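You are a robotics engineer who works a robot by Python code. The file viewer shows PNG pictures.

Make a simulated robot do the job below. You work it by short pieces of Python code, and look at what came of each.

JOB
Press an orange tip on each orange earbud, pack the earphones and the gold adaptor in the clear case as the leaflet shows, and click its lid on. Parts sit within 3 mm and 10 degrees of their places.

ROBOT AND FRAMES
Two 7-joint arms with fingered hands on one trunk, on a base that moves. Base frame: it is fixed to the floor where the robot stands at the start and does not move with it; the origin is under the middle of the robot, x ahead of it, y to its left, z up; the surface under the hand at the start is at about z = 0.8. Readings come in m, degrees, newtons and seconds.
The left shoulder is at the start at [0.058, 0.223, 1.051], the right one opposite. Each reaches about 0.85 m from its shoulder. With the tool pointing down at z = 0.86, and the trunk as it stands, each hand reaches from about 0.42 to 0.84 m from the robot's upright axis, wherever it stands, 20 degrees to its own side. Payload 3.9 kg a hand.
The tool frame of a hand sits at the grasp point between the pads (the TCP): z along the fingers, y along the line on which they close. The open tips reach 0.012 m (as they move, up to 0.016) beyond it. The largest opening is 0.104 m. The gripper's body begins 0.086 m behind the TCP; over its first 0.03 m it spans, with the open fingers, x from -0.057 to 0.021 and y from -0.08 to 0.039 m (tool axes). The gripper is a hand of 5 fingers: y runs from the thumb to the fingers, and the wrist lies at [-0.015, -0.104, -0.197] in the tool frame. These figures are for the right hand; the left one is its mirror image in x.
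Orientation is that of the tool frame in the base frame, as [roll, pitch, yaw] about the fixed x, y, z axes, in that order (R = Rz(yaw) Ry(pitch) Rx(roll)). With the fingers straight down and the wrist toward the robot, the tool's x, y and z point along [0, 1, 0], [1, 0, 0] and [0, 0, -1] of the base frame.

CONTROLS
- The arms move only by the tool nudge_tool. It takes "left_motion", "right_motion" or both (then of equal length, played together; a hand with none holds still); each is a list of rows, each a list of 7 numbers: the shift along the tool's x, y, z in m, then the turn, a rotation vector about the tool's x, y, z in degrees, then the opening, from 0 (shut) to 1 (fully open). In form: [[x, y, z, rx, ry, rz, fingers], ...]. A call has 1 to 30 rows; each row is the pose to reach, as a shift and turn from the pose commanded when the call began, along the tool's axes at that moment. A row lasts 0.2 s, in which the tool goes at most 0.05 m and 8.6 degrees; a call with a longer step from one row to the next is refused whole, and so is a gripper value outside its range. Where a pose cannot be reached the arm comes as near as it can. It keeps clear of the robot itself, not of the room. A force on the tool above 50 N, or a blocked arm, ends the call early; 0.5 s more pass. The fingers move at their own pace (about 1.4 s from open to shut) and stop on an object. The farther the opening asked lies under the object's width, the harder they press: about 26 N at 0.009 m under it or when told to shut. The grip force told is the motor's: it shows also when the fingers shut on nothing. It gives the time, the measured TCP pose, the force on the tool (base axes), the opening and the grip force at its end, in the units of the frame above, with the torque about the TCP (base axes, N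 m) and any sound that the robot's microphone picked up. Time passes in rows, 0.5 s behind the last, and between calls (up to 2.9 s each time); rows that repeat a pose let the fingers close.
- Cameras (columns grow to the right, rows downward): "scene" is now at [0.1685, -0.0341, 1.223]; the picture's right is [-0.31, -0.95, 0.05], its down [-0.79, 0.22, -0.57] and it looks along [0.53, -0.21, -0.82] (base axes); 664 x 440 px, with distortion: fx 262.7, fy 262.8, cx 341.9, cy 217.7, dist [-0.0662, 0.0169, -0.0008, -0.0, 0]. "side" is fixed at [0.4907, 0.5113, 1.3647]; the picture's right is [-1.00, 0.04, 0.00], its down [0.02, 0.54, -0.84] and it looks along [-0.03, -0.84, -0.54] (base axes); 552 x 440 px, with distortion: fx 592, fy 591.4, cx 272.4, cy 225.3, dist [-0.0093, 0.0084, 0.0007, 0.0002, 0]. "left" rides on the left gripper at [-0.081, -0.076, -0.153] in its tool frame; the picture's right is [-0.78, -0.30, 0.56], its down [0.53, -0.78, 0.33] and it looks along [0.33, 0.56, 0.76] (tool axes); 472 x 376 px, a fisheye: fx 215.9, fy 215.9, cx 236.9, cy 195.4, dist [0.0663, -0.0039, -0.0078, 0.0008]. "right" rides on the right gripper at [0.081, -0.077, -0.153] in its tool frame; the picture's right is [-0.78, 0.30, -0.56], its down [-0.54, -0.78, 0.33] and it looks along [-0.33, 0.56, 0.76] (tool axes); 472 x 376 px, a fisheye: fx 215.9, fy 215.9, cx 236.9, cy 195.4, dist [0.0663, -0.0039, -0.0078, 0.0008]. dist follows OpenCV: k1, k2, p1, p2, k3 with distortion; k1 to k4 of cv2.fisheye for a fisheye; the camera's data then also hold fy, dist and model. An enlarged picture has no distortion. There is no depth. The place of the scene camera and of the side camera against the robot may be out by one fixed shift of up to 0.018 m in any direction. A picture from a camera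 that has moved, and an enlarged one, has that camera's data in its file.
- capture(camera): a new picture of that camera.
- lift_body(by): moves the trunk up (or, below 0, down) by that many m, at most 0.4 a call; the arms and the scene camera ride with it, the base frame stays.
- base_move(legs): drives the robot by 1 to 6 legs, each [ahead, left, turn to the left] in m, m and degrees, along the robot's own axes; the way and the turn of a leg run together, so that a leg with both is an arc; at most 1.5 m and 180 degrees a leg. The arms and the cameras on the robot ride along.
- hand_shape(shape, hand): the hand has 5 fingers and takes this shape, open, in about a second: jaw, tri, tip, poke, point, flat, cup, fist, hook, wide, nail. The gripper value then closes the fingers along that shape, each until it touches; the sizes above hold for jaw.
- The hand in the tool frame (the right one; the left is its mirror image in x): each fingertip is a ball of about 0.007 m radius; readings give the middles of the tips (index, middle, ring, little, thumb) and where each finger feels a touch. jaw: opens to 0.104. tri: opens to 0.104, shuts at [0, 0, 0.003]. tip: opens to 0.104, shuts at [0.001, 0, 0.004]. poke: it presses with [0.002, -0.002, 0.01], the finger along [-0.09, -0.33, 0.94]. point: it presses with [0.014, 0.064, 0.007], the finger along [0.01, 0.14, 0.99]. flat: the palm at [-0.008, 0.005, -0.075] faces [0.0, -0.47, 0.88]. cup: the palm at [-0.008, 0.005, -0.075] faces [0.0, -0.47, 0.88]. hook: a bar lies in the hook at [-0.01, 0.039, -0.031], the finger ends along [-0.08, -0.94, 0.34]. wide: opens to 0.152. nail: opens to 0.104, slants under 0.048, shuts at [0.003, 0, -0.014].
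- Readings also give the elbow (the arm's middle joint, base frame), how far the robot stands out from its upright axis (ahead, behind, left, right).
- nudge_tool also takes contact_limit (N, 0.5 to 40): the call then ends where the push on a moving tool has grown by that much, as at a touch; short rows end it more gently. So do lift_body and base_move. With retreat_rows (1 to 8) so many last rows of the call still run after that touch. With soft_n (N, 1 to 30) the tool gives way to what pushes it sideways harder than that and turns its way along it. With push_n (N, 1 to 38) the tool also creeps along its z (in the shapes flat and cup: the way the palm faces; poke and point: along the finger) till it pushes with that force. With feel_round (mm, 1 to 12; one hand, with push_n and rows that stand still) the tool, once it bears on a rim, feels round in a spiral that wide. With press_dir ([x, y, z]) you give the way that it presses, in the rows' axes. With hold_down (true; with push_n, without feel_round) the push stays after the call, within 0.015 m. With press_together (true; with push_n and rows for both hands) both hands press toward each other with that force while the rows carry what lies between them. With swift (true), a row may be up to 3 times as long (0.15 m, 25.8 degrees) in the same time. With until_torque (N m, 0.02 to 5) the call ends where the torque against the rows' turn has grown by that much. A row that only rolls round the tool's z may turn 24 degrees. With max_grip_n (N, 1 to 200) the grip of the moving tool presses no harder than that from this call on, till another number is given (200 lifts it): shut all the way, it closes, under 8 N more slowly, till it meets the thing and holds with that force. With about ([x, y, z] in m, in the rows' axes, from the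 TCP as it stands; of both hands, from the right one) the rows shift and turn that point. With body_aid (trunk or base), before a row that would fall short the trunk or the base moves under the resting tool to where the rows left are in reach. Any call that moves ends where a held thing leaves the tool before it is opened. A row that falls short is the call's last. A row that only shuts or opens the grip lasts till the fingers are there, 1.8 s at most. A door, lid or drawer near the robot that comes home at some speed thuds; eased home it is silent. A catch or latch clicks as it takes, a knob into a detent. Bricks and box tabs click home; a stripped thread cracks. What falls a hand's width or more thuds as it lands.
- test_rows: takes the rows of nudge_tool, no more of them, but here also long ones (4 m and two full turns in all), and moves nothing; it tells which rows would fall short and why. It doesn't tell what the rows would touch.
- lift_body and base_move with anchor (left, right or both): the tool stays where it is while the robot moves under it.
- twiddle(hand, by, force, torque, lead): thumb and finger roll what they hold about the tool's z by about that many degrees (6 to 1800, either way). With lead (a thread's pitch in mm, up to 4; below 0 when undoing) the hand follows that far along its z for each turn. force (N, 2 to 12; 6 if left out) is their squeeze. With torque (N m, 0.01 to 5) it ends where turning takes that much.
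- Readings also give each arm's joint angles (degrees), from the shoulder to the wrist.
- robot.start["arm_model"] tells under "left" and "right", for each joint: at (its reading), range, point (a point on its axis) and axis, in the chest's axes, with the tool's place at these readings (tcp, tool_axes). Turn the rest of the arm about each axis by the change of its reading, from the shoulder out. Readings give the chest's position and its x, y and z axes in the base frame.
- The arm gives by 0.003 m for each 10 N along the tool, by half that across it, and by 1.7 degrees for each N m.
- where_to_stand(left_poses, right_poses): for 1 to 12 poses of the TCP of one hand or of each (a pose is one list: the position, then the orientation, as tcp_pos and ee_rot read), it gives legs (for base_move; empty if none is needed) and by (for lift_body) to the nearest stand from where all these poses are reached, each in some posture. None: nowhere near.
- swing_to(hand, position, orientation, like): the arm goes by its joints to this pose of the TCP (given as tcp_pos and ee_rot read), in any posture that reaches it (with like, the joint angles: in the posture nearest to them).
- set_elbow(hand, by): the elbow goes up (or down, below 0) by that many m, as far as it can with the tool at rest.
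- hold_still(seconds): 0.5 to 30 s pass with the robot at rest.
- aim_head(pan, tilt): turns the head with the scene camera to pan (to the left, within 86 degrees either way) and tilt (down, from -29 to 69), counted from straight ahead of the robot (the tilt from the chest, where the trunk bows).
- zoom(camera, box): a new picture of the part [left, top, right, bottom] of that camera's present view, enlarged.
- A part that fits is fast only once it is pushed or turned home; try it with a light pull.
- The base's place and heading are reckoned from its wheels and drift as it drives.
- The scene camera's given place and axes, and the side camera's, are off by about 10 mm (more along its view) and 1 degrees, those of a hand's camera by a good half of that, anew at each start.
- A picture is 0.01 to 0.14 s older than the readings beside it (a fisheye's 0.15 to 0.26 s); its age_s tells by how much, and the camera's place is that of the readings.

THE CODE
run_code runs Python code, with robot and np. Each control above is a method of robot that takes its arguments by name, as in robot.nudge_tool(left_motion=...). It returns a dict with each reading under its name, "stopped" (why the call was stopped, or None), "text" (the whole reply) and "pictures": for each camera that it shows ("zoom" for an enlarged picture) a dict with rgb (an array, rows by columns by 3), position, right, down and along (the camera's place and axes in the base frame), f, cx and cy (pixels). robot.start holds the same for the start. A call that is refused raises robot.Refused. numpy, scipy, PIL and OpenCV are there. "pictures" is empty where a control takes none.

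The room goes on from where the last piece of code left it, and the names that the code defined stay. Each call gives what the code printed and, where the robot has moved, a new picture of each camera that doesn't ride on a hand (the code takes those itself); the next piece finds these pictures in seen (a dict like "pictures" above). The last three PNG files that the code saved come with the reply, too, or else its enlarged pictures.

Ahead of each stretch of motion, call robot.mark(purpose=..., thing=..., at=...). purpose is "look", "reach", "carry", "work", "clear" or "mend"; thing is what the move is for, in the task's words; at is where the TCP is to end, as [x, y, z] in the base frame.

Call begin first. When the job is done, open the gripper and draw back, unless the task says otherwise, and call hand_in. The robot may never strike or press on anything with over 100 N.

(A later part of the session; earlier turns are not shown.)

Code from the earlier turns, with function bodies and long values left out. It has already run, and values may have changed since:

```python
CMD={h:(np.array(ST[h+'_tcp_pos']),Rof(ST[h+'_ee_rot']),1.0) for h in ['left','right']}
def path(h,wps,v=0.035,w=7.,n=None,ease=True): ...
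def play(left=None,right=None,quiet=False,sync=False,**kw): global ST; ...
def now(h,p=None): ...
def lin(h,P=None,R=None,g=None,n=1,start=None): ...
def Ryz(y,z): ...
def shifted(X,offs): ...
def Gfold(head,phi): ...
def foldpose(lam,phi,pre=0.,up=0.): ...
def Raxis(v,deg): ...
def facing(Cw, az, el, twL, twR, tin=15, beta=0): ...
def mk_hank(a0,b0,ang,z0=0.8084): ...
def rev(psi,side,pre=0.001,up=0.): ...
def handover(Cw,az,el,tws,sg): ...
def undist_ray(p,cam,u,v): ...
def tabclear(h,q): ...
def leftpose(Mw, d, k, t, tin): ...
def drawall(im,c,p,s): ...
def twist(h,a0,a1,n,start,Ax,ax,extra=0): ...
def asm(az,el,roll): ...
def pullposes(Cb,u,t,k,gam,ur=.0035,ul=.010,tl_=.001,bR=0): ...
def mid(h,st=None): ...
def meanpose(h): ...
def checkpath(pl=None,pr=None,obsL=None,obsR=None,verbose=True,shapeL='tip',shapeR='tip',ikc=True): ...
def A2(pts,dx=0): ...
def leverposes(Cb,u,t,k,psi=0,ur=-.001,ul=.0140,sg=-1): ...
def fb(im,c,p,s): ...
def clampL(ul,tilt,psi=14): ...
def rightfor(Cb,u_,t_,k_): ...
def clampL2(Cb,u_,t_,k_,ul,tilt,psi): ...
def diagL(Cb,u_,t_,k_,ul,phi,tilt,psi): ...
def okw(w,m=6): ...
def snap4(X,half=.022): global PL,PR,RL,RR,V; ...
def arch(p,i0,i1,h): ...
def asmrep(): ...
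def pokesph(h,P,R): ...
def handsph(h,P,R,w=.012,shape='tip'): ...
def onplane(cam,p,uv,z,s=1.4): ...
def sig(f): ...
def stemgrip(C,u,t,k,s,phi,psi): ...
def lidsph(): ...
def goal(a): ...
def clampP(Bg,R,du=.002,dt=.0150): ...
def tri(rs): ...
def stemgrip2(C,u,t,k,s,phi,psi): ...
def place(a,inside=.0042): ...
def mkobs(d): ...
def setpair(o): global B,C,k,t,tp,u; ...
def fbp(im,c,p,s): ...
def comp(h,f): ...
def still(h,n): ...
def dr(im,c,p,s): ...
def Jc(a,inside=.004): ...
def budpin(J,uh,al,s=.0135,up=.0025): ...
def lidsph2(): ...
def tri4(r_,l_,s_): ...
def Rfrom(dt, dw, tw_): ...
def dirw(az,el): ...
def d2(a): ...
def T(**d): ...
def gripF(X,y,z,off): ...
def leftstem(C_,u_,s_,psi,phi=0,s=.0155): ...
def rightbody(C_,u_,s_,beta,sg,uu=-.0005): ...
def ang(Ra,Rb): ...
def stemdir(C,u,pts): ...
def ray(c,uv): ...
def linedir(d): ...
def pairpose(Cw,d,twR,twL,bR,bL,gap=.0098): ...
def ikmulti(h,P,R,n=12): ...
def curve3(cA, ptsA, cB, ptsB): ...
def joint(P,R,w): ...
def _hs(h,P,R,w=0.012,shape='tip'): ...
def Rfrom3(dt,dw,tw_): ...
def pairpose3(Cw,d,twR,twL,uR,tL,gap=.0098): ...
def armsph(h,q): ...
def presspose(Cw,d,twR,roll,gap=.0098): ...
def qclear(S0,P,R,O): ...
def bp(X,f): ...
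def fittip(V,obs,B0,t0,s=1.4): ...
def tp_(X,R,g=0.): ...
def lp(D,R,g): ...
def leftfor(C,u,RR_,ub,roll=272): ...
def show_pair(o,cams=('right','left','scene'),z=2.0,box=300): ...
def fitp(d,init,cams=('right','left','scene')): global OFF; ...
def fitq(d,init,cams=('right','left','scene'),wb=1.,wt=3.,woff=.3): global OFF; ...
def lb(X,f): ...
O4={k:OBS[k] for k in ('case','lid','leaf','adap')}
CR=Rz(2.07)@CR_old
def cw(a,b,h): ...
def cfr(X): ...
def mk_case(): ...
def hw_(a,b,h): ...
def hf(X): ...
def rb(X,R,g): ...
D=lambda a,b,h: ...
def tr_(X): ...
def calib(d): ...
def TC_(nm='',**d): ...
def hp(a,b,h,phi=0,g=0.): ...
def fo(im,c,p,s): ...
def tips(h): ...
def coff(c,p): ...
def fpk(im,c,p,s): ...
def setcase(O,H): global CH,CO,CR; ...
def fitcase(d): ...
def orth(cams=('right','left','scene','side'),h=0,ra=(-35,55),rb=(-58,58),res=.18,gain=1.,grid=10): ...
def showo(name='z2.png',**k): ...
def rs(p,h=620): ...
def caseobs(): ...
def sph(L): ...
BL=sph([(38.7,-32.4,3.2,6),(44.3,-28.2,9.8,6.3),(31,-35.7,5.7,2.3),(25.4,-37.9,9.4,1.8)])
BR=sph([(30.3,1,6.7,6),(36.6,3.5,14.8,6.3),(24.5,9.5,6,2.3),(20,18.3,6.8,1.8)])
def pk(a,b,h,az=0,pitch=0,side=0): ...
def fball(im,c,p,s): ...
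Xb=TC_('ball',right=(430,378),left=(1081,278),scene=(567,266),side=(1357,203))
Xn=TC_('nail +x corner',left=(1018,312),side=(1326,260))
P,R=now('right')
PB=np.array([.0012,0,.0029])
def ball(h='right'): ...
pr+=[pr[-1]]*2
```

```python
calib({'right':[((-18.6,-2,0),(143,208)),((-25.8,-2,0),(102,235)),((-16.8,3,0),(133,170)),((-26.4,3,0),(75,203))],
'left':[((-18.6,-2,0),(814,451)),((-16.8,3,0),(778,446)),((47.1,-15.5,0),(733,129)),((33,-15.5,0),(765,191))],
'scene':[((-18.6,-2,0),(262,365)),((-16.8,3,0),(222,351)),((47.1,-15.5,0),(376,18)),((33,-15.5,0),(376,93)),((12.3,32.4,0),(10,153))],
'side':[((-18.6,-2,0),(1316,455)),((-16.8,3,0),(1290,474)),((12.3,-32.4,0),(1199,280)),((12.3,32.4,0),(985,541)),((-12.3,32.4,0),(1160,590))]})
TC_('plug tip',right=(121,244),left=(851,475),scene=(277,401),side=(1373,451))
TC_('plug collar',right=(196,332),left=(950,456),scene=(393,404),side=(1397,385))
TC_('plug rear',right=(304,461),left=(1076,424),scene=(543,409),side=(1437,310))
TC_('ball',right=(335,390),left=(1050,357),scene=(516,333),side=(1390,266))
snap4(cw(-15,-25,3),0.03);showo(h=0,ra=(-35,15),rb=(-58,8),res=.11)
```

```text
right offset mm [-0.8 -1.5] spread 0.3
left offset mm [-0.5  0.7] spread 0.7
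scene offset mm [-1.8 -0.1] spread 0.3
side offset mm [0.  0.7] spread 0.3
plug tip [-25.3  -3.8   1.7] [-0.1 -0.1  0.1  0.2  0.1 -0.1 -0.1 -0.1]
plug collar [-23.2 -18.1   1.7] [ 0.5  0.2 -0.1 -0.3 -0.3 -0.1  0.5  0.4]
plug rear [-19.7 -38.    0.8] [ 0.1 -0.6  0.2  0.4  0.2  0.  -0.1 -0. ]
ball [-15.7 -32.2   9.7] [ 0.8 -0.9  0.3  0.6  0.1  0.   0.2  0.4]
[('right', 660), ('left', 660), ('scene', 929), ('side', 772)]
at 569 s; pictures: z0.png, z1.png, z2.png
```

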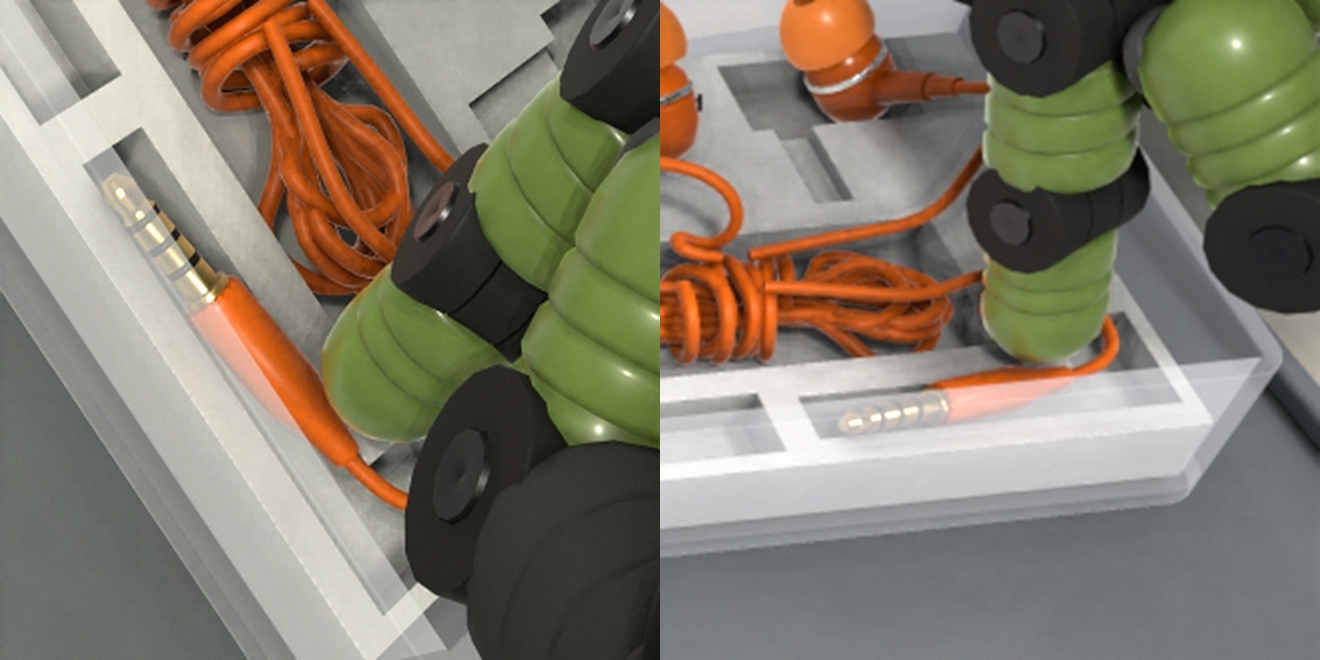

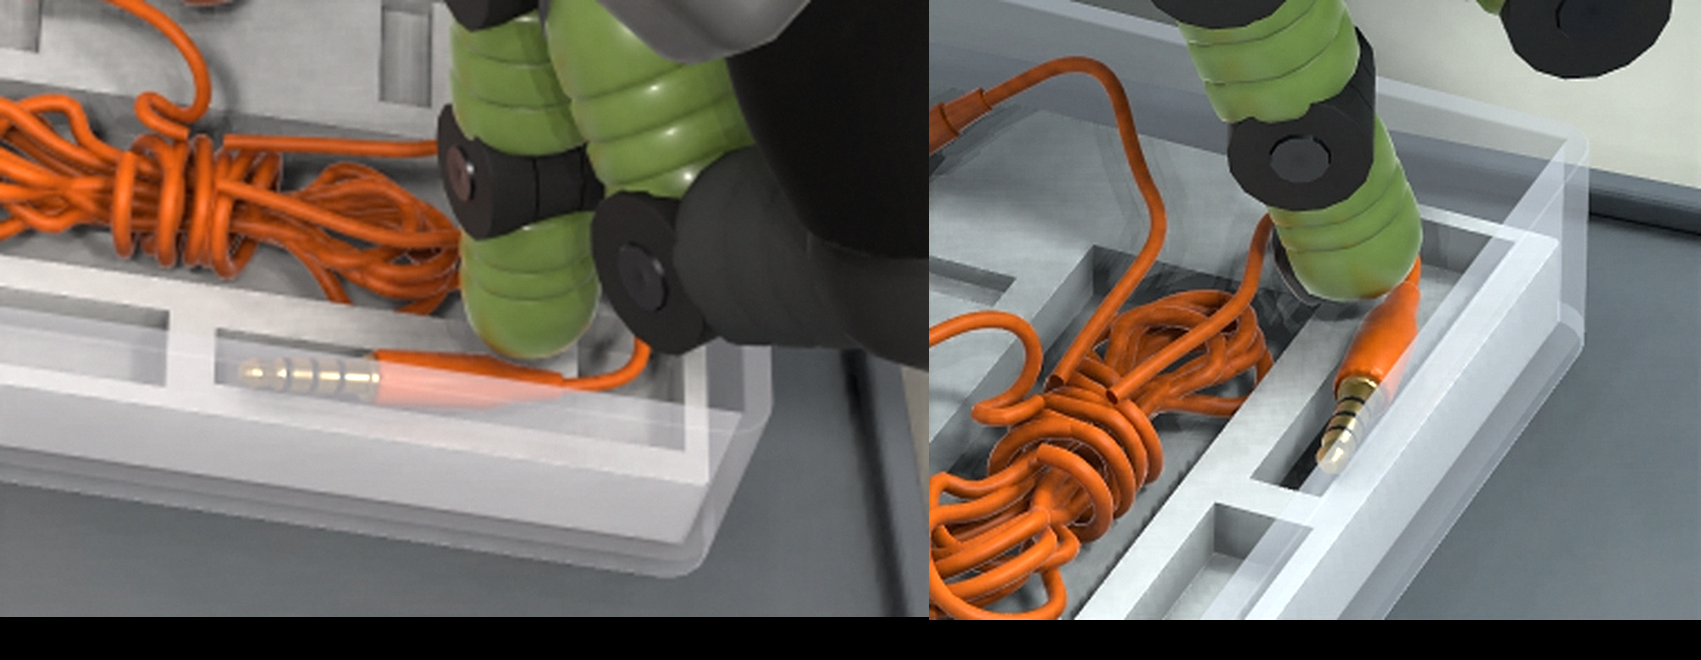

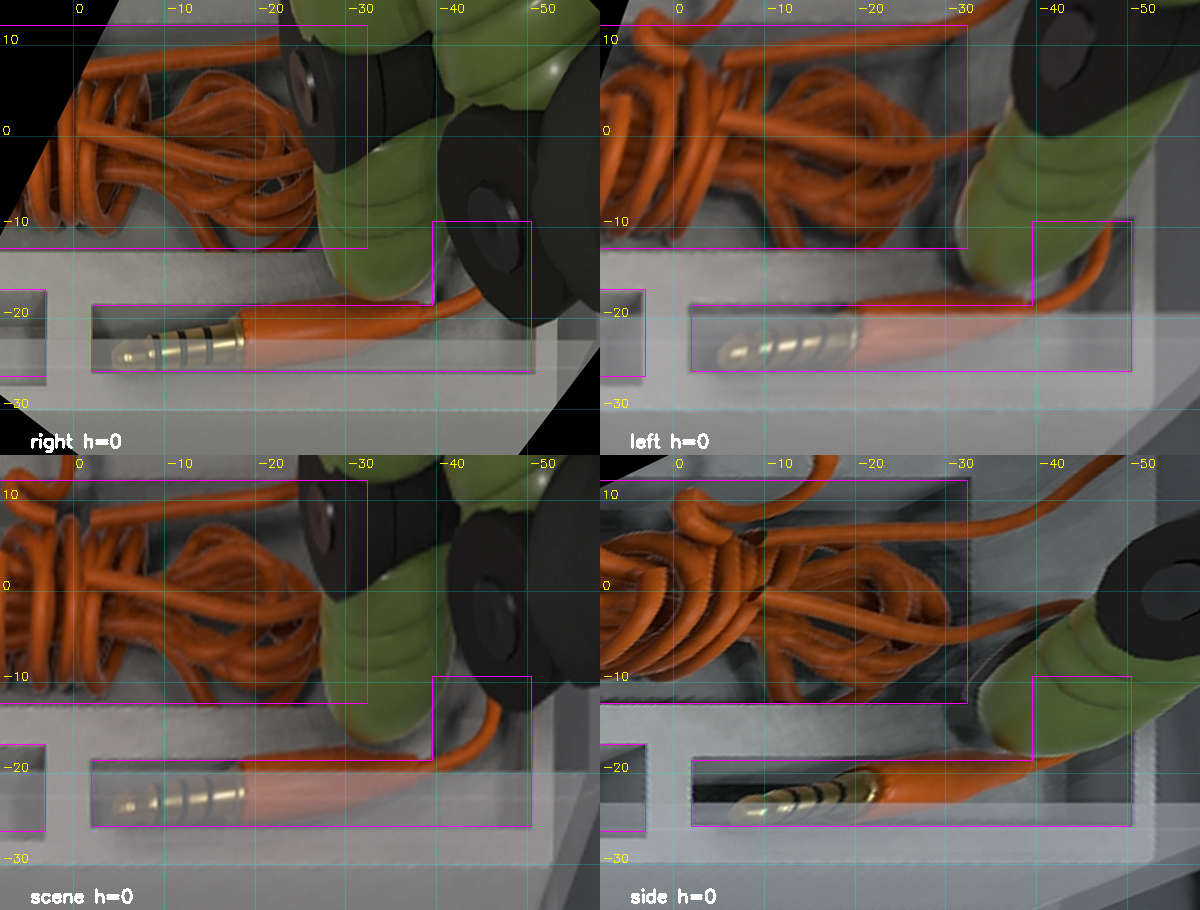

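```python
pr=path('right',[pk(-17.5,-29.5,12,28),pk(-20.8,-26,12.2,28)],v=.003,n=4)
pr+=lin('right',*pk(-21,-25.6,5.2,28)[:2],1.,7,start=pr[-1])
checkpath(None,pr,None,dict(O4,bl=BL,br=BR),shapeR='poke')
robot.mark(purpose='work',thing='plug, pressed into its slot',at=pr[-1][0].tolist())
r=play(right=pr,contact_limit=3)
print(ball())
snap4(cw(-15,-25,3),0.03);showo(h=-2,ra=(-35,15),rb=(-58,8),res=.11)
```

```text
11 rows {'r-case': (0.6, 8), 'r-lid': (119.2, 10), 'r-leaf': (79.0, 10), 'r-adap': (200.5, 10), 'r-bl': (21.4, 10), 'r-br': (30.4, 10), 'r-low': (9.9, 10), 'r-ikerr': (-0.0, 10), 'r-margin': (13.6, 8), 'r-tab': (168.0, 10), 'hands': (156.4, 10)} {'left': [82, 33, -73, 126, 52, -65, 90], 'right': [82, 78, -75, 130, 56, -68, 56]}
right [ 0.4491 -0.2928  0.8304] [179.7  -0.2  92.1] dev mm [-0.7  0.4  2.1] deg 0.4 F [1.4, 0.3, 1.0] w 0.0 g 0.0
    q [ 110   78 -105  131   56  -63   60] idx [0.0032, -0.0006, 0.0013] th [0.0054, -0.0031, -0.0416]
  > right_touch: [[0.0022, 0.0021, 0.0104], -, -, -, -]
  > right joints allow a turn about the tool's z of: [110.0, -220.0]
[-22.  -26.    6.5]
[('right', 660), ('left', 660), ('scene', 929), ('side', 772)]
at 571 s; pictures: scene, side, z0.png, z1.png, z2.png
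```

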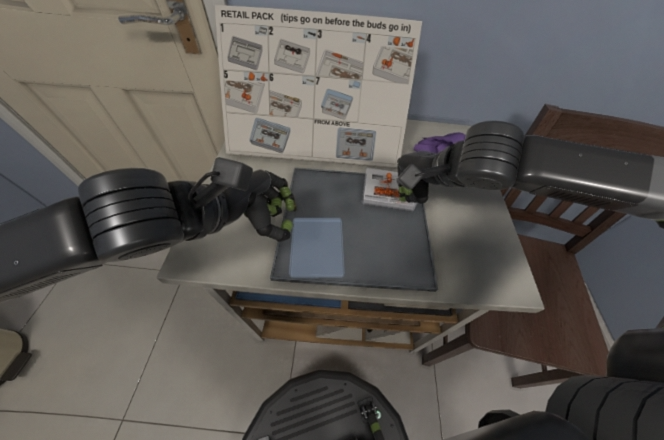

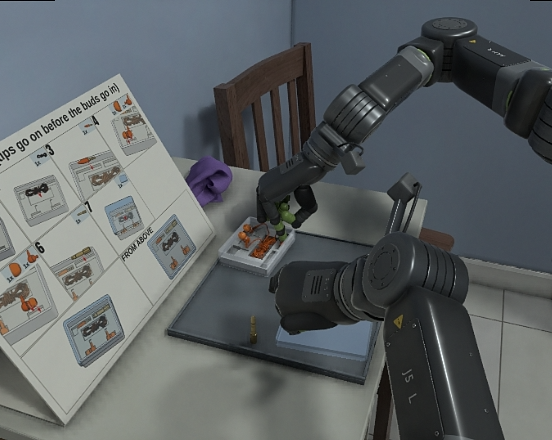

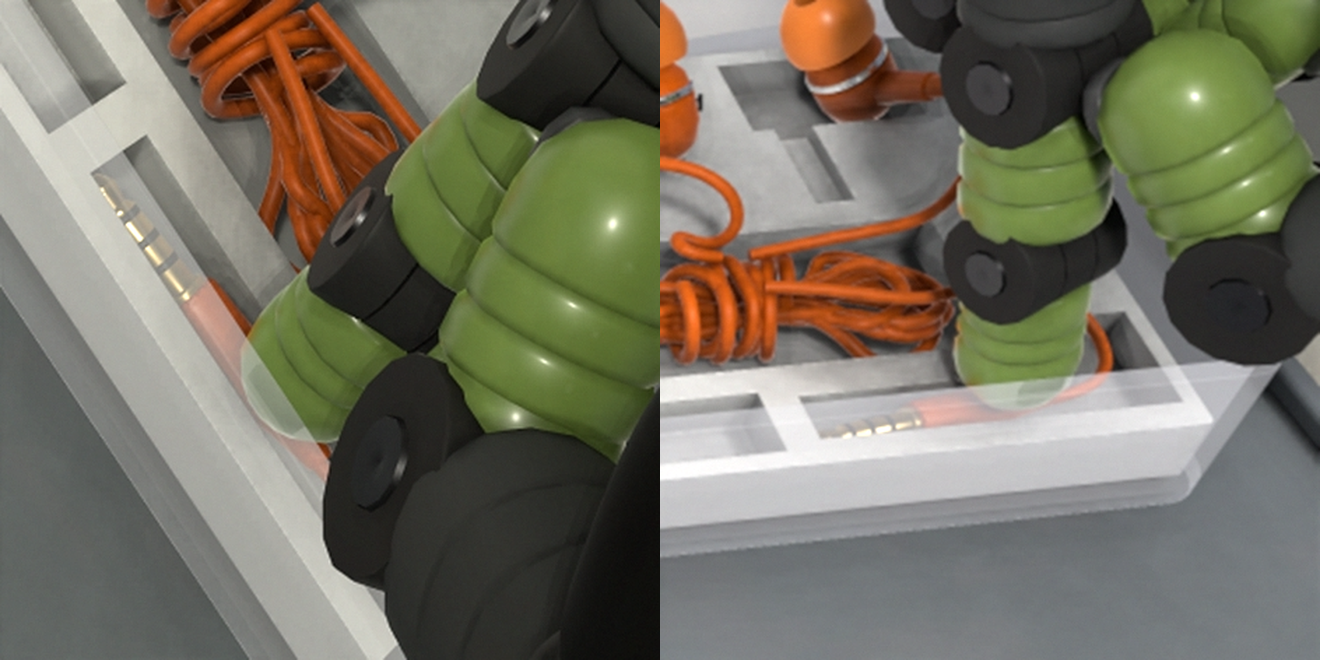

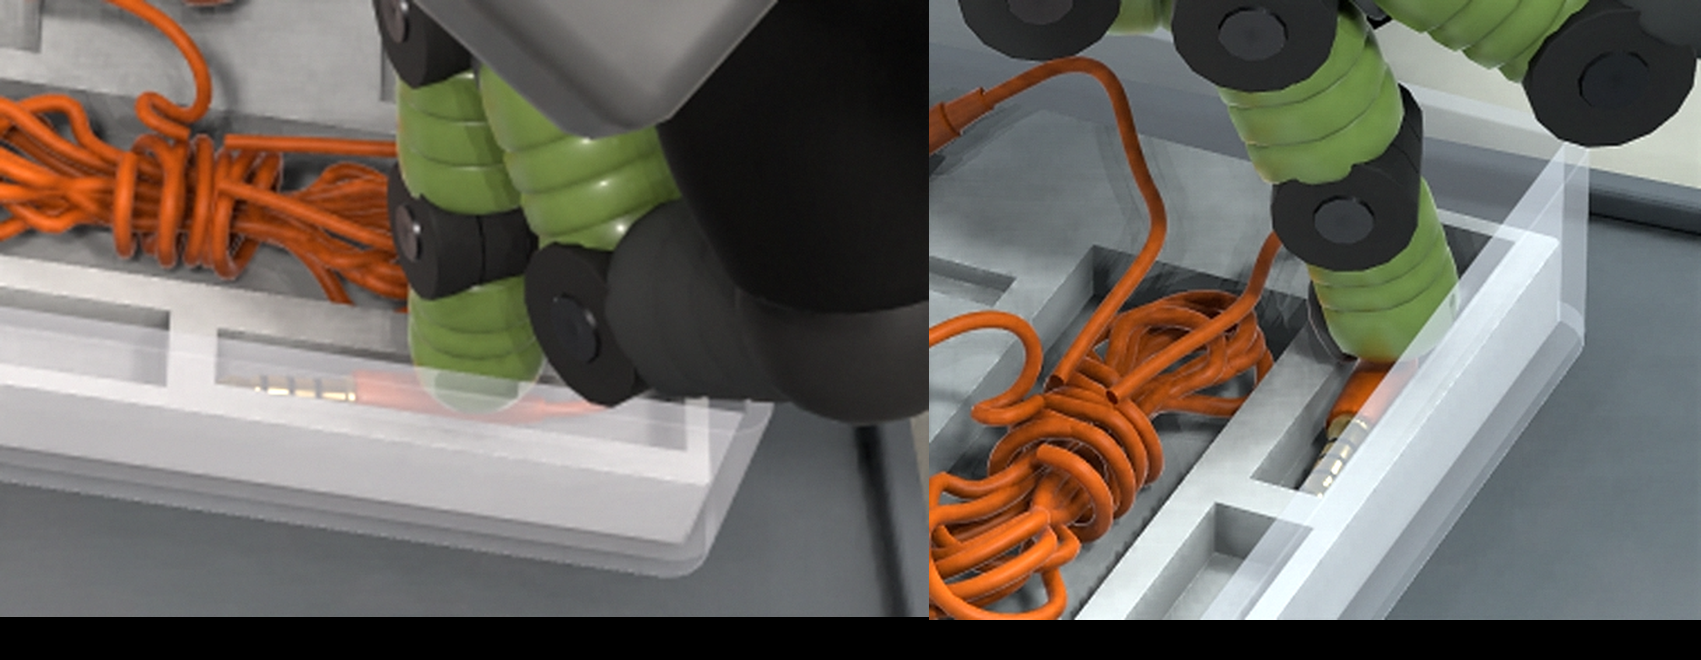

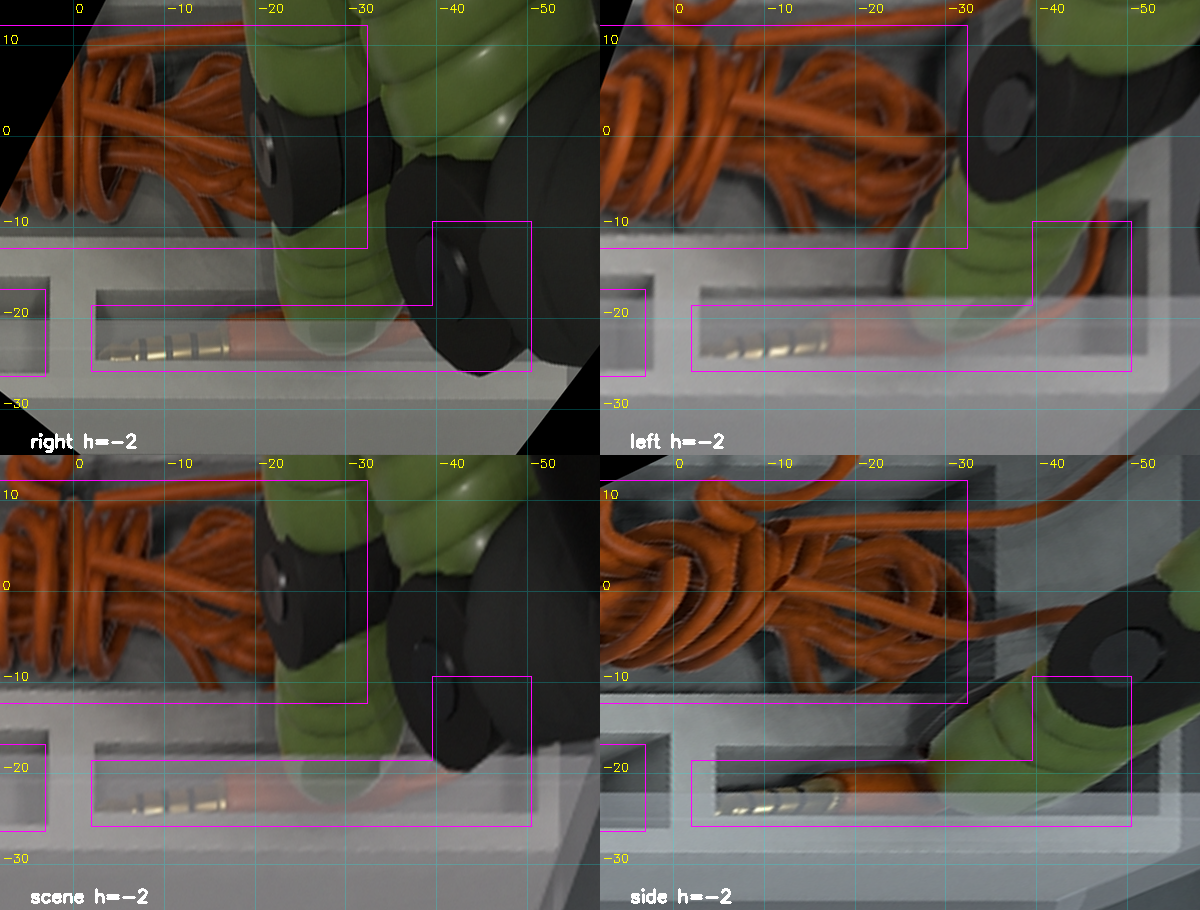

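```python
pr=path('right',[pk(-20.3,-25.8,16,28),pk(-5,-30,36,28),pk(15,-30,42,28,8)],v=.012);pr+=[pr[-1]]*2
checkpath(None,pr,None,dict(O4,bl=BL,br=BR),shapeR='poke')
robot.mark(purpose='reach',thing='left earbud',at=pr[-1][0].tolist())
r=play(right=pr)
print(ball())
snap4(cw(10,-15,3),0.052);showo(h=0)
```

```text
8 rows {'r-case': (1.6, 0), 'r-lid': (120.6, 0), 'r-leaf': (75.0, 5), 'r-adap': (202.3, 0), 'r-bl': (26.3, 5), 'r-br': (33.5, 5), 'r-low': (18.7, 0), 'r-ikerr': (-0.0, 7), 'r-margin': (13.6, 0), 'r-tab': (181.0, 6), 'hands': (155.3, 1)} {'left': [82, 33, -73, 126, 52, -65, 90], 'right': [84, 80, -73, 128, 54, -63, 53]}
right [ 0.48   -0.311   0.8644] [172.   -0.1  92.2] dev mm [ 0.2  1.9 -0.7] deg 0.2 F [0.2, 0.3, 0.5] w 0.0 g 0.1
    q [ 112   80 -104  129   54  -58   58] idx [0.0029, -0.0001, 0.0033] th [0.0054, -0.0031, -0.0416]
  > left_mean force: [-0.09, -0.18, -0.01]
  > right_mean force: [0.3, 0.19, -0.11]
  > right joints allow a turn about the tool's z of: [110.0, -210.0]
[ 13.8 -28.7  41.6]
[('right', 660), ('left', 660), ('scene', 929), ('side', 772)]
at 573 s; pictures: scene, side, z0.png, z1.png, z2.png
```

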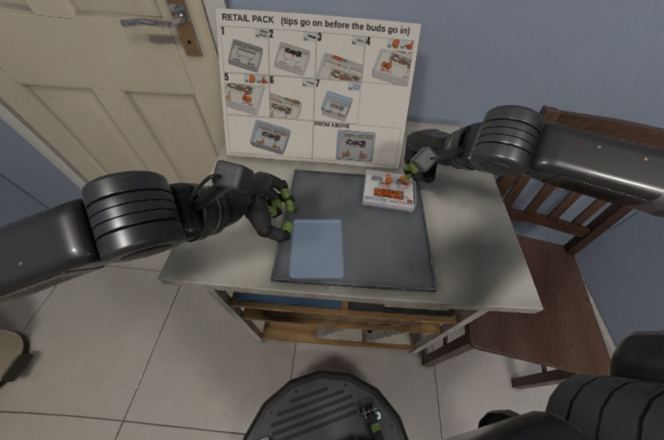

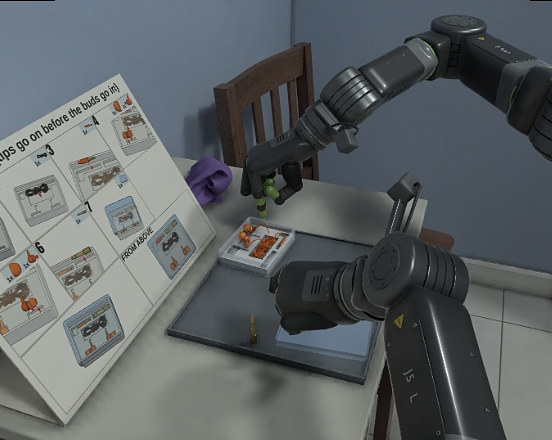

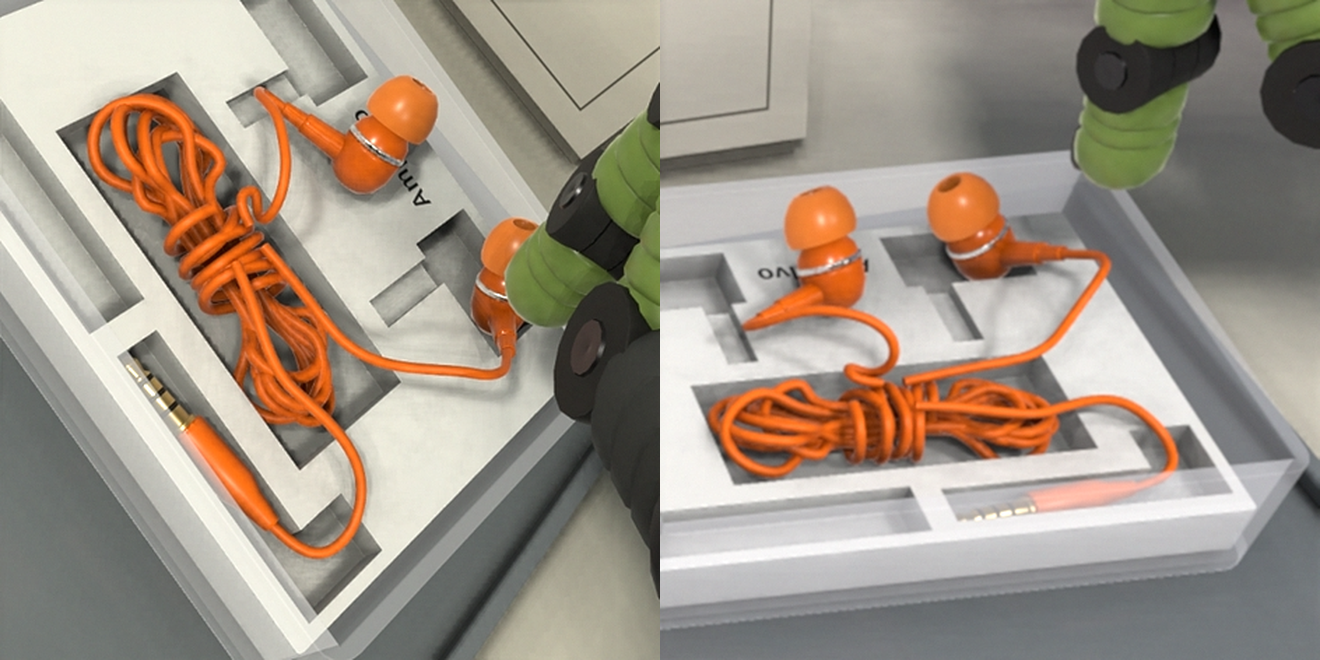

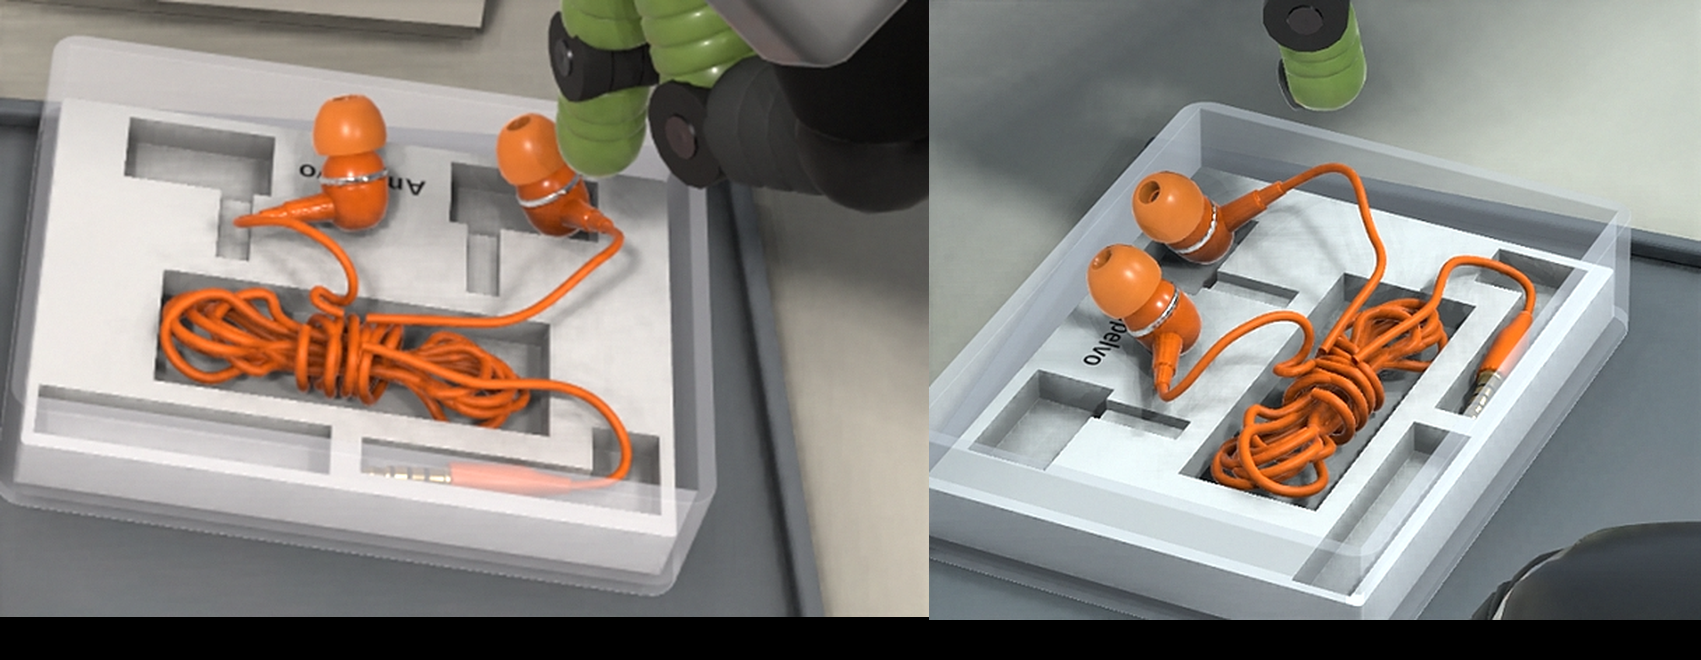

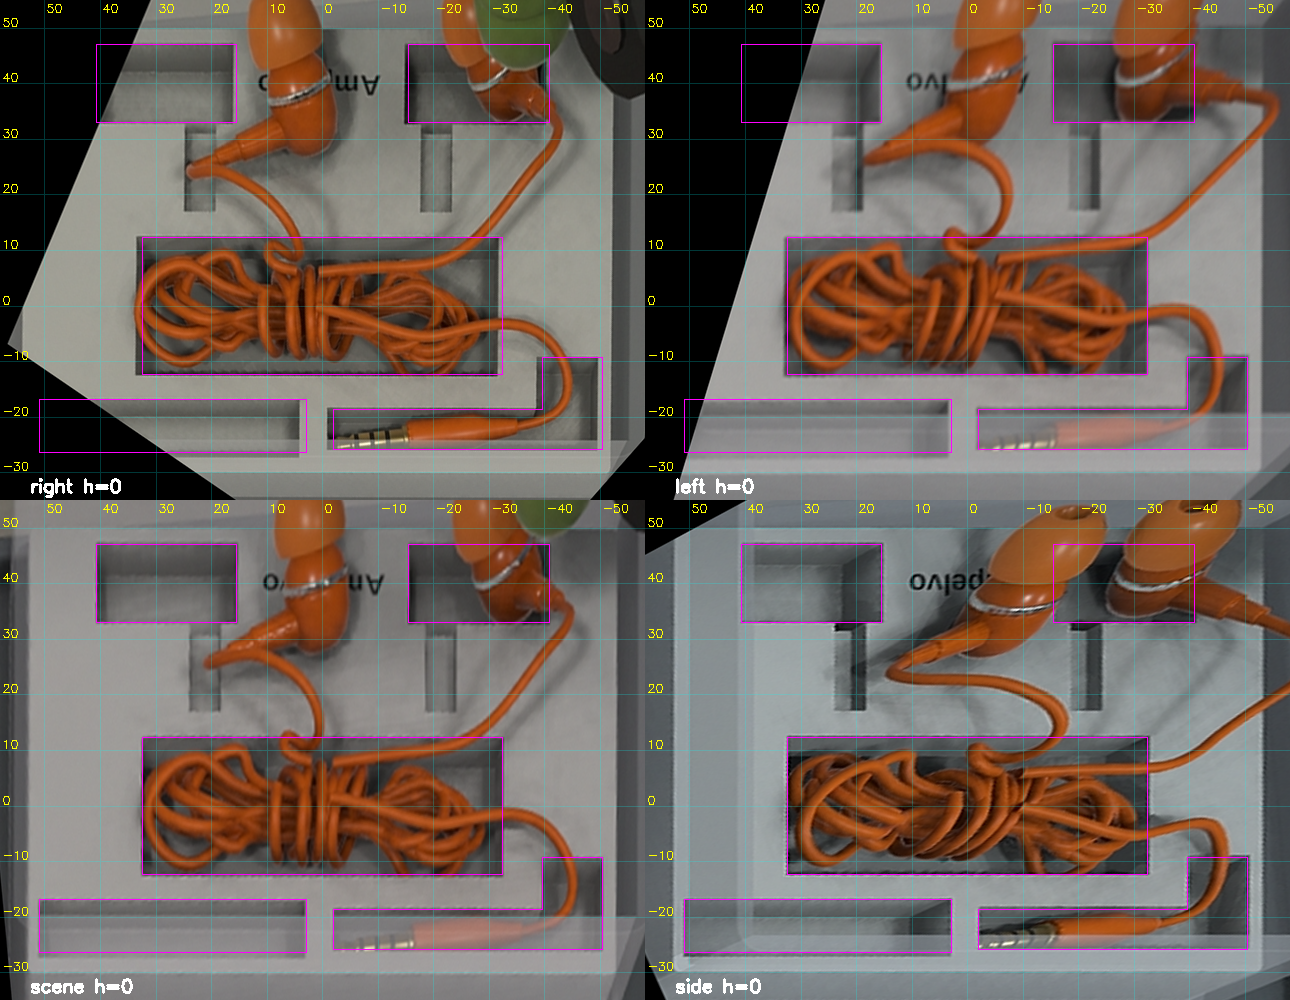

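```python
calib({'right':[((-18.6,-2,0),(158,329)),((-25.8,-2,0),(120,354)),((12.3,32.4,0),(178,73)),((-12.3,32.4,0),(55,131)),((12.3,-32.4,0),(401,381)),((-12.3,-32.4,0),(301,469)),((47.1,-15.5,0),(466,208)),((33,-15.5,0),(416,245))],
'left':[((-18.6,-2,0),(943,491)),((-16.8,3,0),(911,488)),((47.1,-15.5,0),(880,238)),((33,-15.5,0),(907,288)),((12.3,32.4,0),(692,387)),((-12.3,32.4,0),(729,485))],
'scene':[((-18.6,-2,0),(362,437)),((-16.8,3,0),(331,425)),((47.1,-15.5,0),(452,163)),((33,-15.5,0),(450,221)),((12.3,32.4,0),(164,270)),((47.1,40.8,0),(130,118))],
'side':[((-18.6,-2,0),(1434,410)),((-16.8,3,0),(1416,423)),((12.3,-32.4,0),(1345,273)),((12.3,32.4,0),(1179,475)),((-12.3,32.4,0),(1314,511)),((47.1,15.5,0),(1040,369))]})
TC_('plug collar',right=(187,422),left=(1035,504),scene=(451,477),side=(1490,374))
TC_('plug rear',right=(274,524),left=(1137,486),scene=(578,483),side=(1527,314))
TC_('L tip hole',right=(522,226),left=(948,183),scene=(519,123),side=(1149,189))
TC_('L stem end',right=(508,343),left=(1066,253),scene=(610,226),side=(1283,187))
TC_('L ring',left=(977,239),scene=(549,189),side=(1198,229))
TC_('L cord bend',right=(503,374),left=(1107,259),scene=(620,239),side=(1345,168))
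TC_('L cord knee',right=(345,345),left=(1040,350),scene=(520,317),side=(1380,277))
TC_('R tip hole',right=(420,84),left=(815,191),scene=(349,97),side=(1101,258))
TC_('R stem end',right=(275,103),left=(762,321),scene=(255,220),side=(1164,385))
TC_('R ring',right=(381,139),left=(829,260),scene=(353,171),side=(1157,309))
TC_('R cord kink',right=(259,92),left=(745,327),scene=(237,222),side=(1168,398))
TC_('R cord arch',right=(283,175),left=(880,325),scene=(335,250),side=(1290,315))
snap4(cw(32,-25,6),0.025)
```

```text
right offset mm [-1.2 -2.4] spread 0.6
left offset mm [-0.9  0.8] spread 1.2
scene offset mm [-1.8 -0. ] spread 0.2
side offset mm [-0.1  0.8] spread 0.4
plug collar [-22.9 -16.4  -0.7] [ 0.4  0.7 -0.7  0.  -0.3 -0.6  0.7 -0.1]
plug rear [-20.4 -36.7  -1.7] [ 0.6  0.5 -0.1  0.1 -0.8 -0.   0.2 -0.1]
L tip hole [ 45.5 -24.2  12.9] [ 0.6 -0.7  0.4  0.4  0.  -0.1  0.1  0.5]
L stem end [ 27.1 -39.5  10.2] [ 0.2  1.1 -0.4 -0.  -0.7 -0.4  0.2 -0.3]
L ring [ 40.5 -31.4   3.1] [ 0.2  0.6 -0.4  0.1 -0.5 -0.7]
L cord bend [ 16.5 -39.9  17.1] [-0.7 -0.   0.3  0.1  0.   0.4 -0.8 -0.7]
L cord knee [  1.  -22.8  10.8] [ 1.8  1.  -0.7  1.  -2.3  0.8  0.1 -2. ]
R tip hole [38.9  6.3 19.5] [ 0.7  0.1 -0.2  0.1 -0.4  0.1  0.4  0.1]
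R stem end [21.2 18.4  6. ] [ 0.5 -0.1 -0.4 -0.   0.1 -0.2  0.6  0.3]
R ring [31.1  3.2 10. ] [-0.4  0.2  0.1 -0.  -0.1  0.2 -0.5 -0.5]
R cord kink [19.5 21.6  6.2] [ 0.2 -0.3  0.2  0.2 -0.1  0.1  0.   0.1]
R cord arch [ 4.3  6.6 18. ] [-0.1 -0.2 -0.1 -0.   0.3  0.4 -0.1 -0.2]
[('right', 660), ('left', 660), ('scene', 929), ('side', 772)]
at 573 s; pictures: z0.png, z1.png
```

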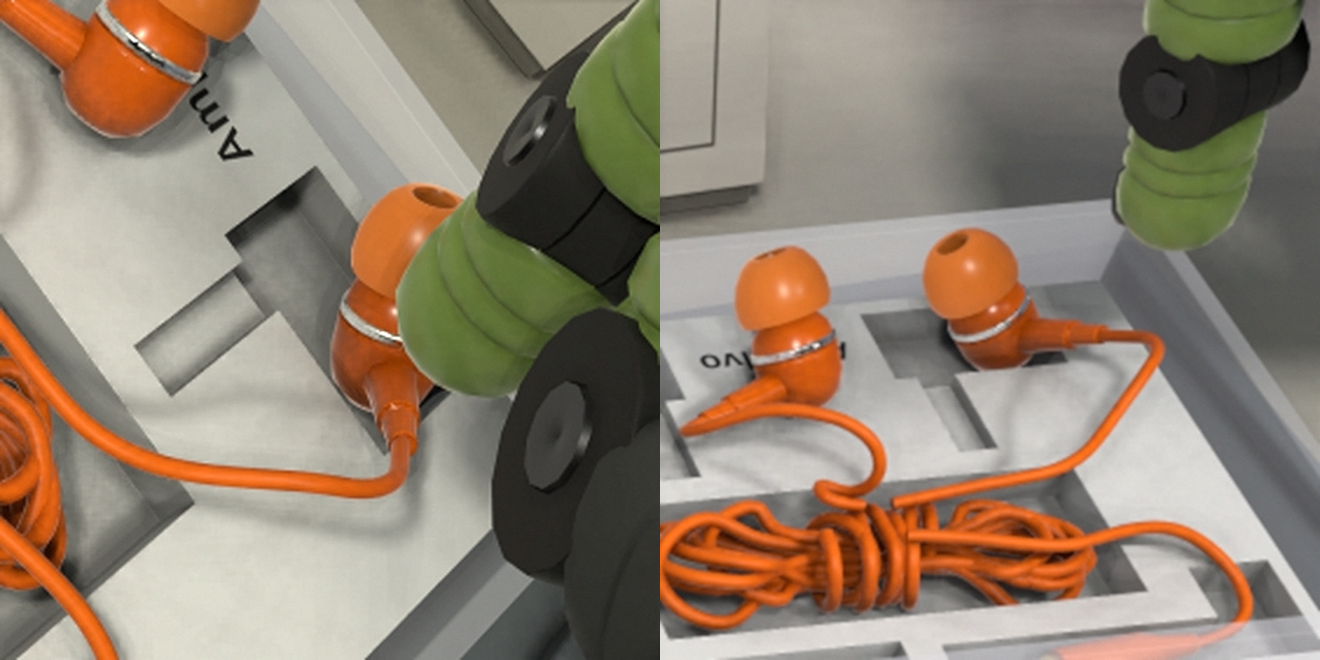

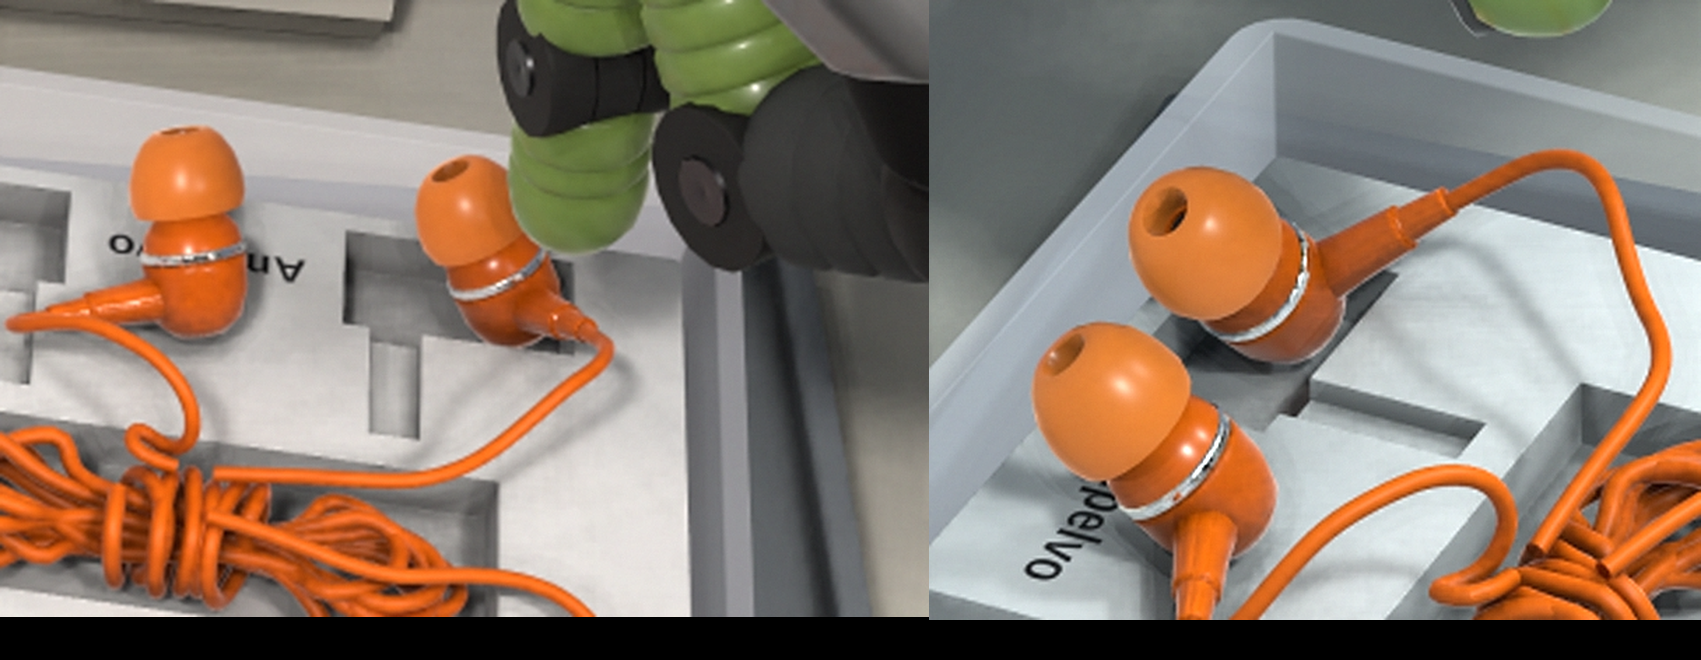

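```python
BL=sph([(39.6,-32.8,1.2,6),(44,-26.7,9.6,6.3)])
BR=sph([(29.7,2.6,8.2,6),(36.3,5.3,16.3,6.3),(25.5,10.5,7,2.3),(21.2,18.4,6,1.8)])
pr=path('right',[pk(27,-41,30,28,10),pk(30.3,-43,20,28,10)],v=.008,n=4)
pr+=lin('right',*pk(30,-43,9.3,28,10)[:2],1.,7,start=pr[-1]);pr+=[pr[-1]]*2
checkpath(None,pr,None,dict(O4,bl=BL,br=BR),shapeR='poke')
robot.mark(purpose='work',thing='left earbud, stem lowered',at=pr[-1][0].tolist())
r=play(right=pr,contact_limit=1.8)
print(ball())
snap4(cw(30,-28,6),0.03)
```

```text
13 rows {'r-case': (3.8, 9), 'r-lid': (157.7, 0), 'r-leaf': (51.3, 10), 'r-adap': (218.9, 10), 'r-bl': (2.0, 10), 'r-br': (30.1, 10), 'r-low': (14.1, 10), 'r-ikerr': (-0.0, 12), 'r-margin': (16.3, 0), 'r-tab': (161.0, 10), 'hands': (179.9, 0)} {'left': [82, 33, -74, 126, 51, -65, 90], 'right': [70, 82, -66, 126, 47, -55, 54]}
right [ 0.4863 -0.3319  0.8342] [170.    0.   92.1] dev mm [-1.2 -0.7  1.8] deg 0.1 F [-0.1, -0.5, -1.6] w 0.0 g 0.1
    q [ 107   82 -105  126   47  -51   58] idx [0.0029, -0.0001, 0.0033] th [0.0054, -0.0031, -0.0416]
  > left_mean force: [0.01, -0.04, -0.02]
  > right_mean force: [0.28, 0.02, -0.21]
  > right joints allow a turn about the tool's z of: [120.0, -210.0]
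[ 28.9 -44.   11.7]
[('right', 660), ('left', 660), ('scene', 929), ('side', 772)]
at 577 s; pictures: scene, side, z0.png, z1.png
```

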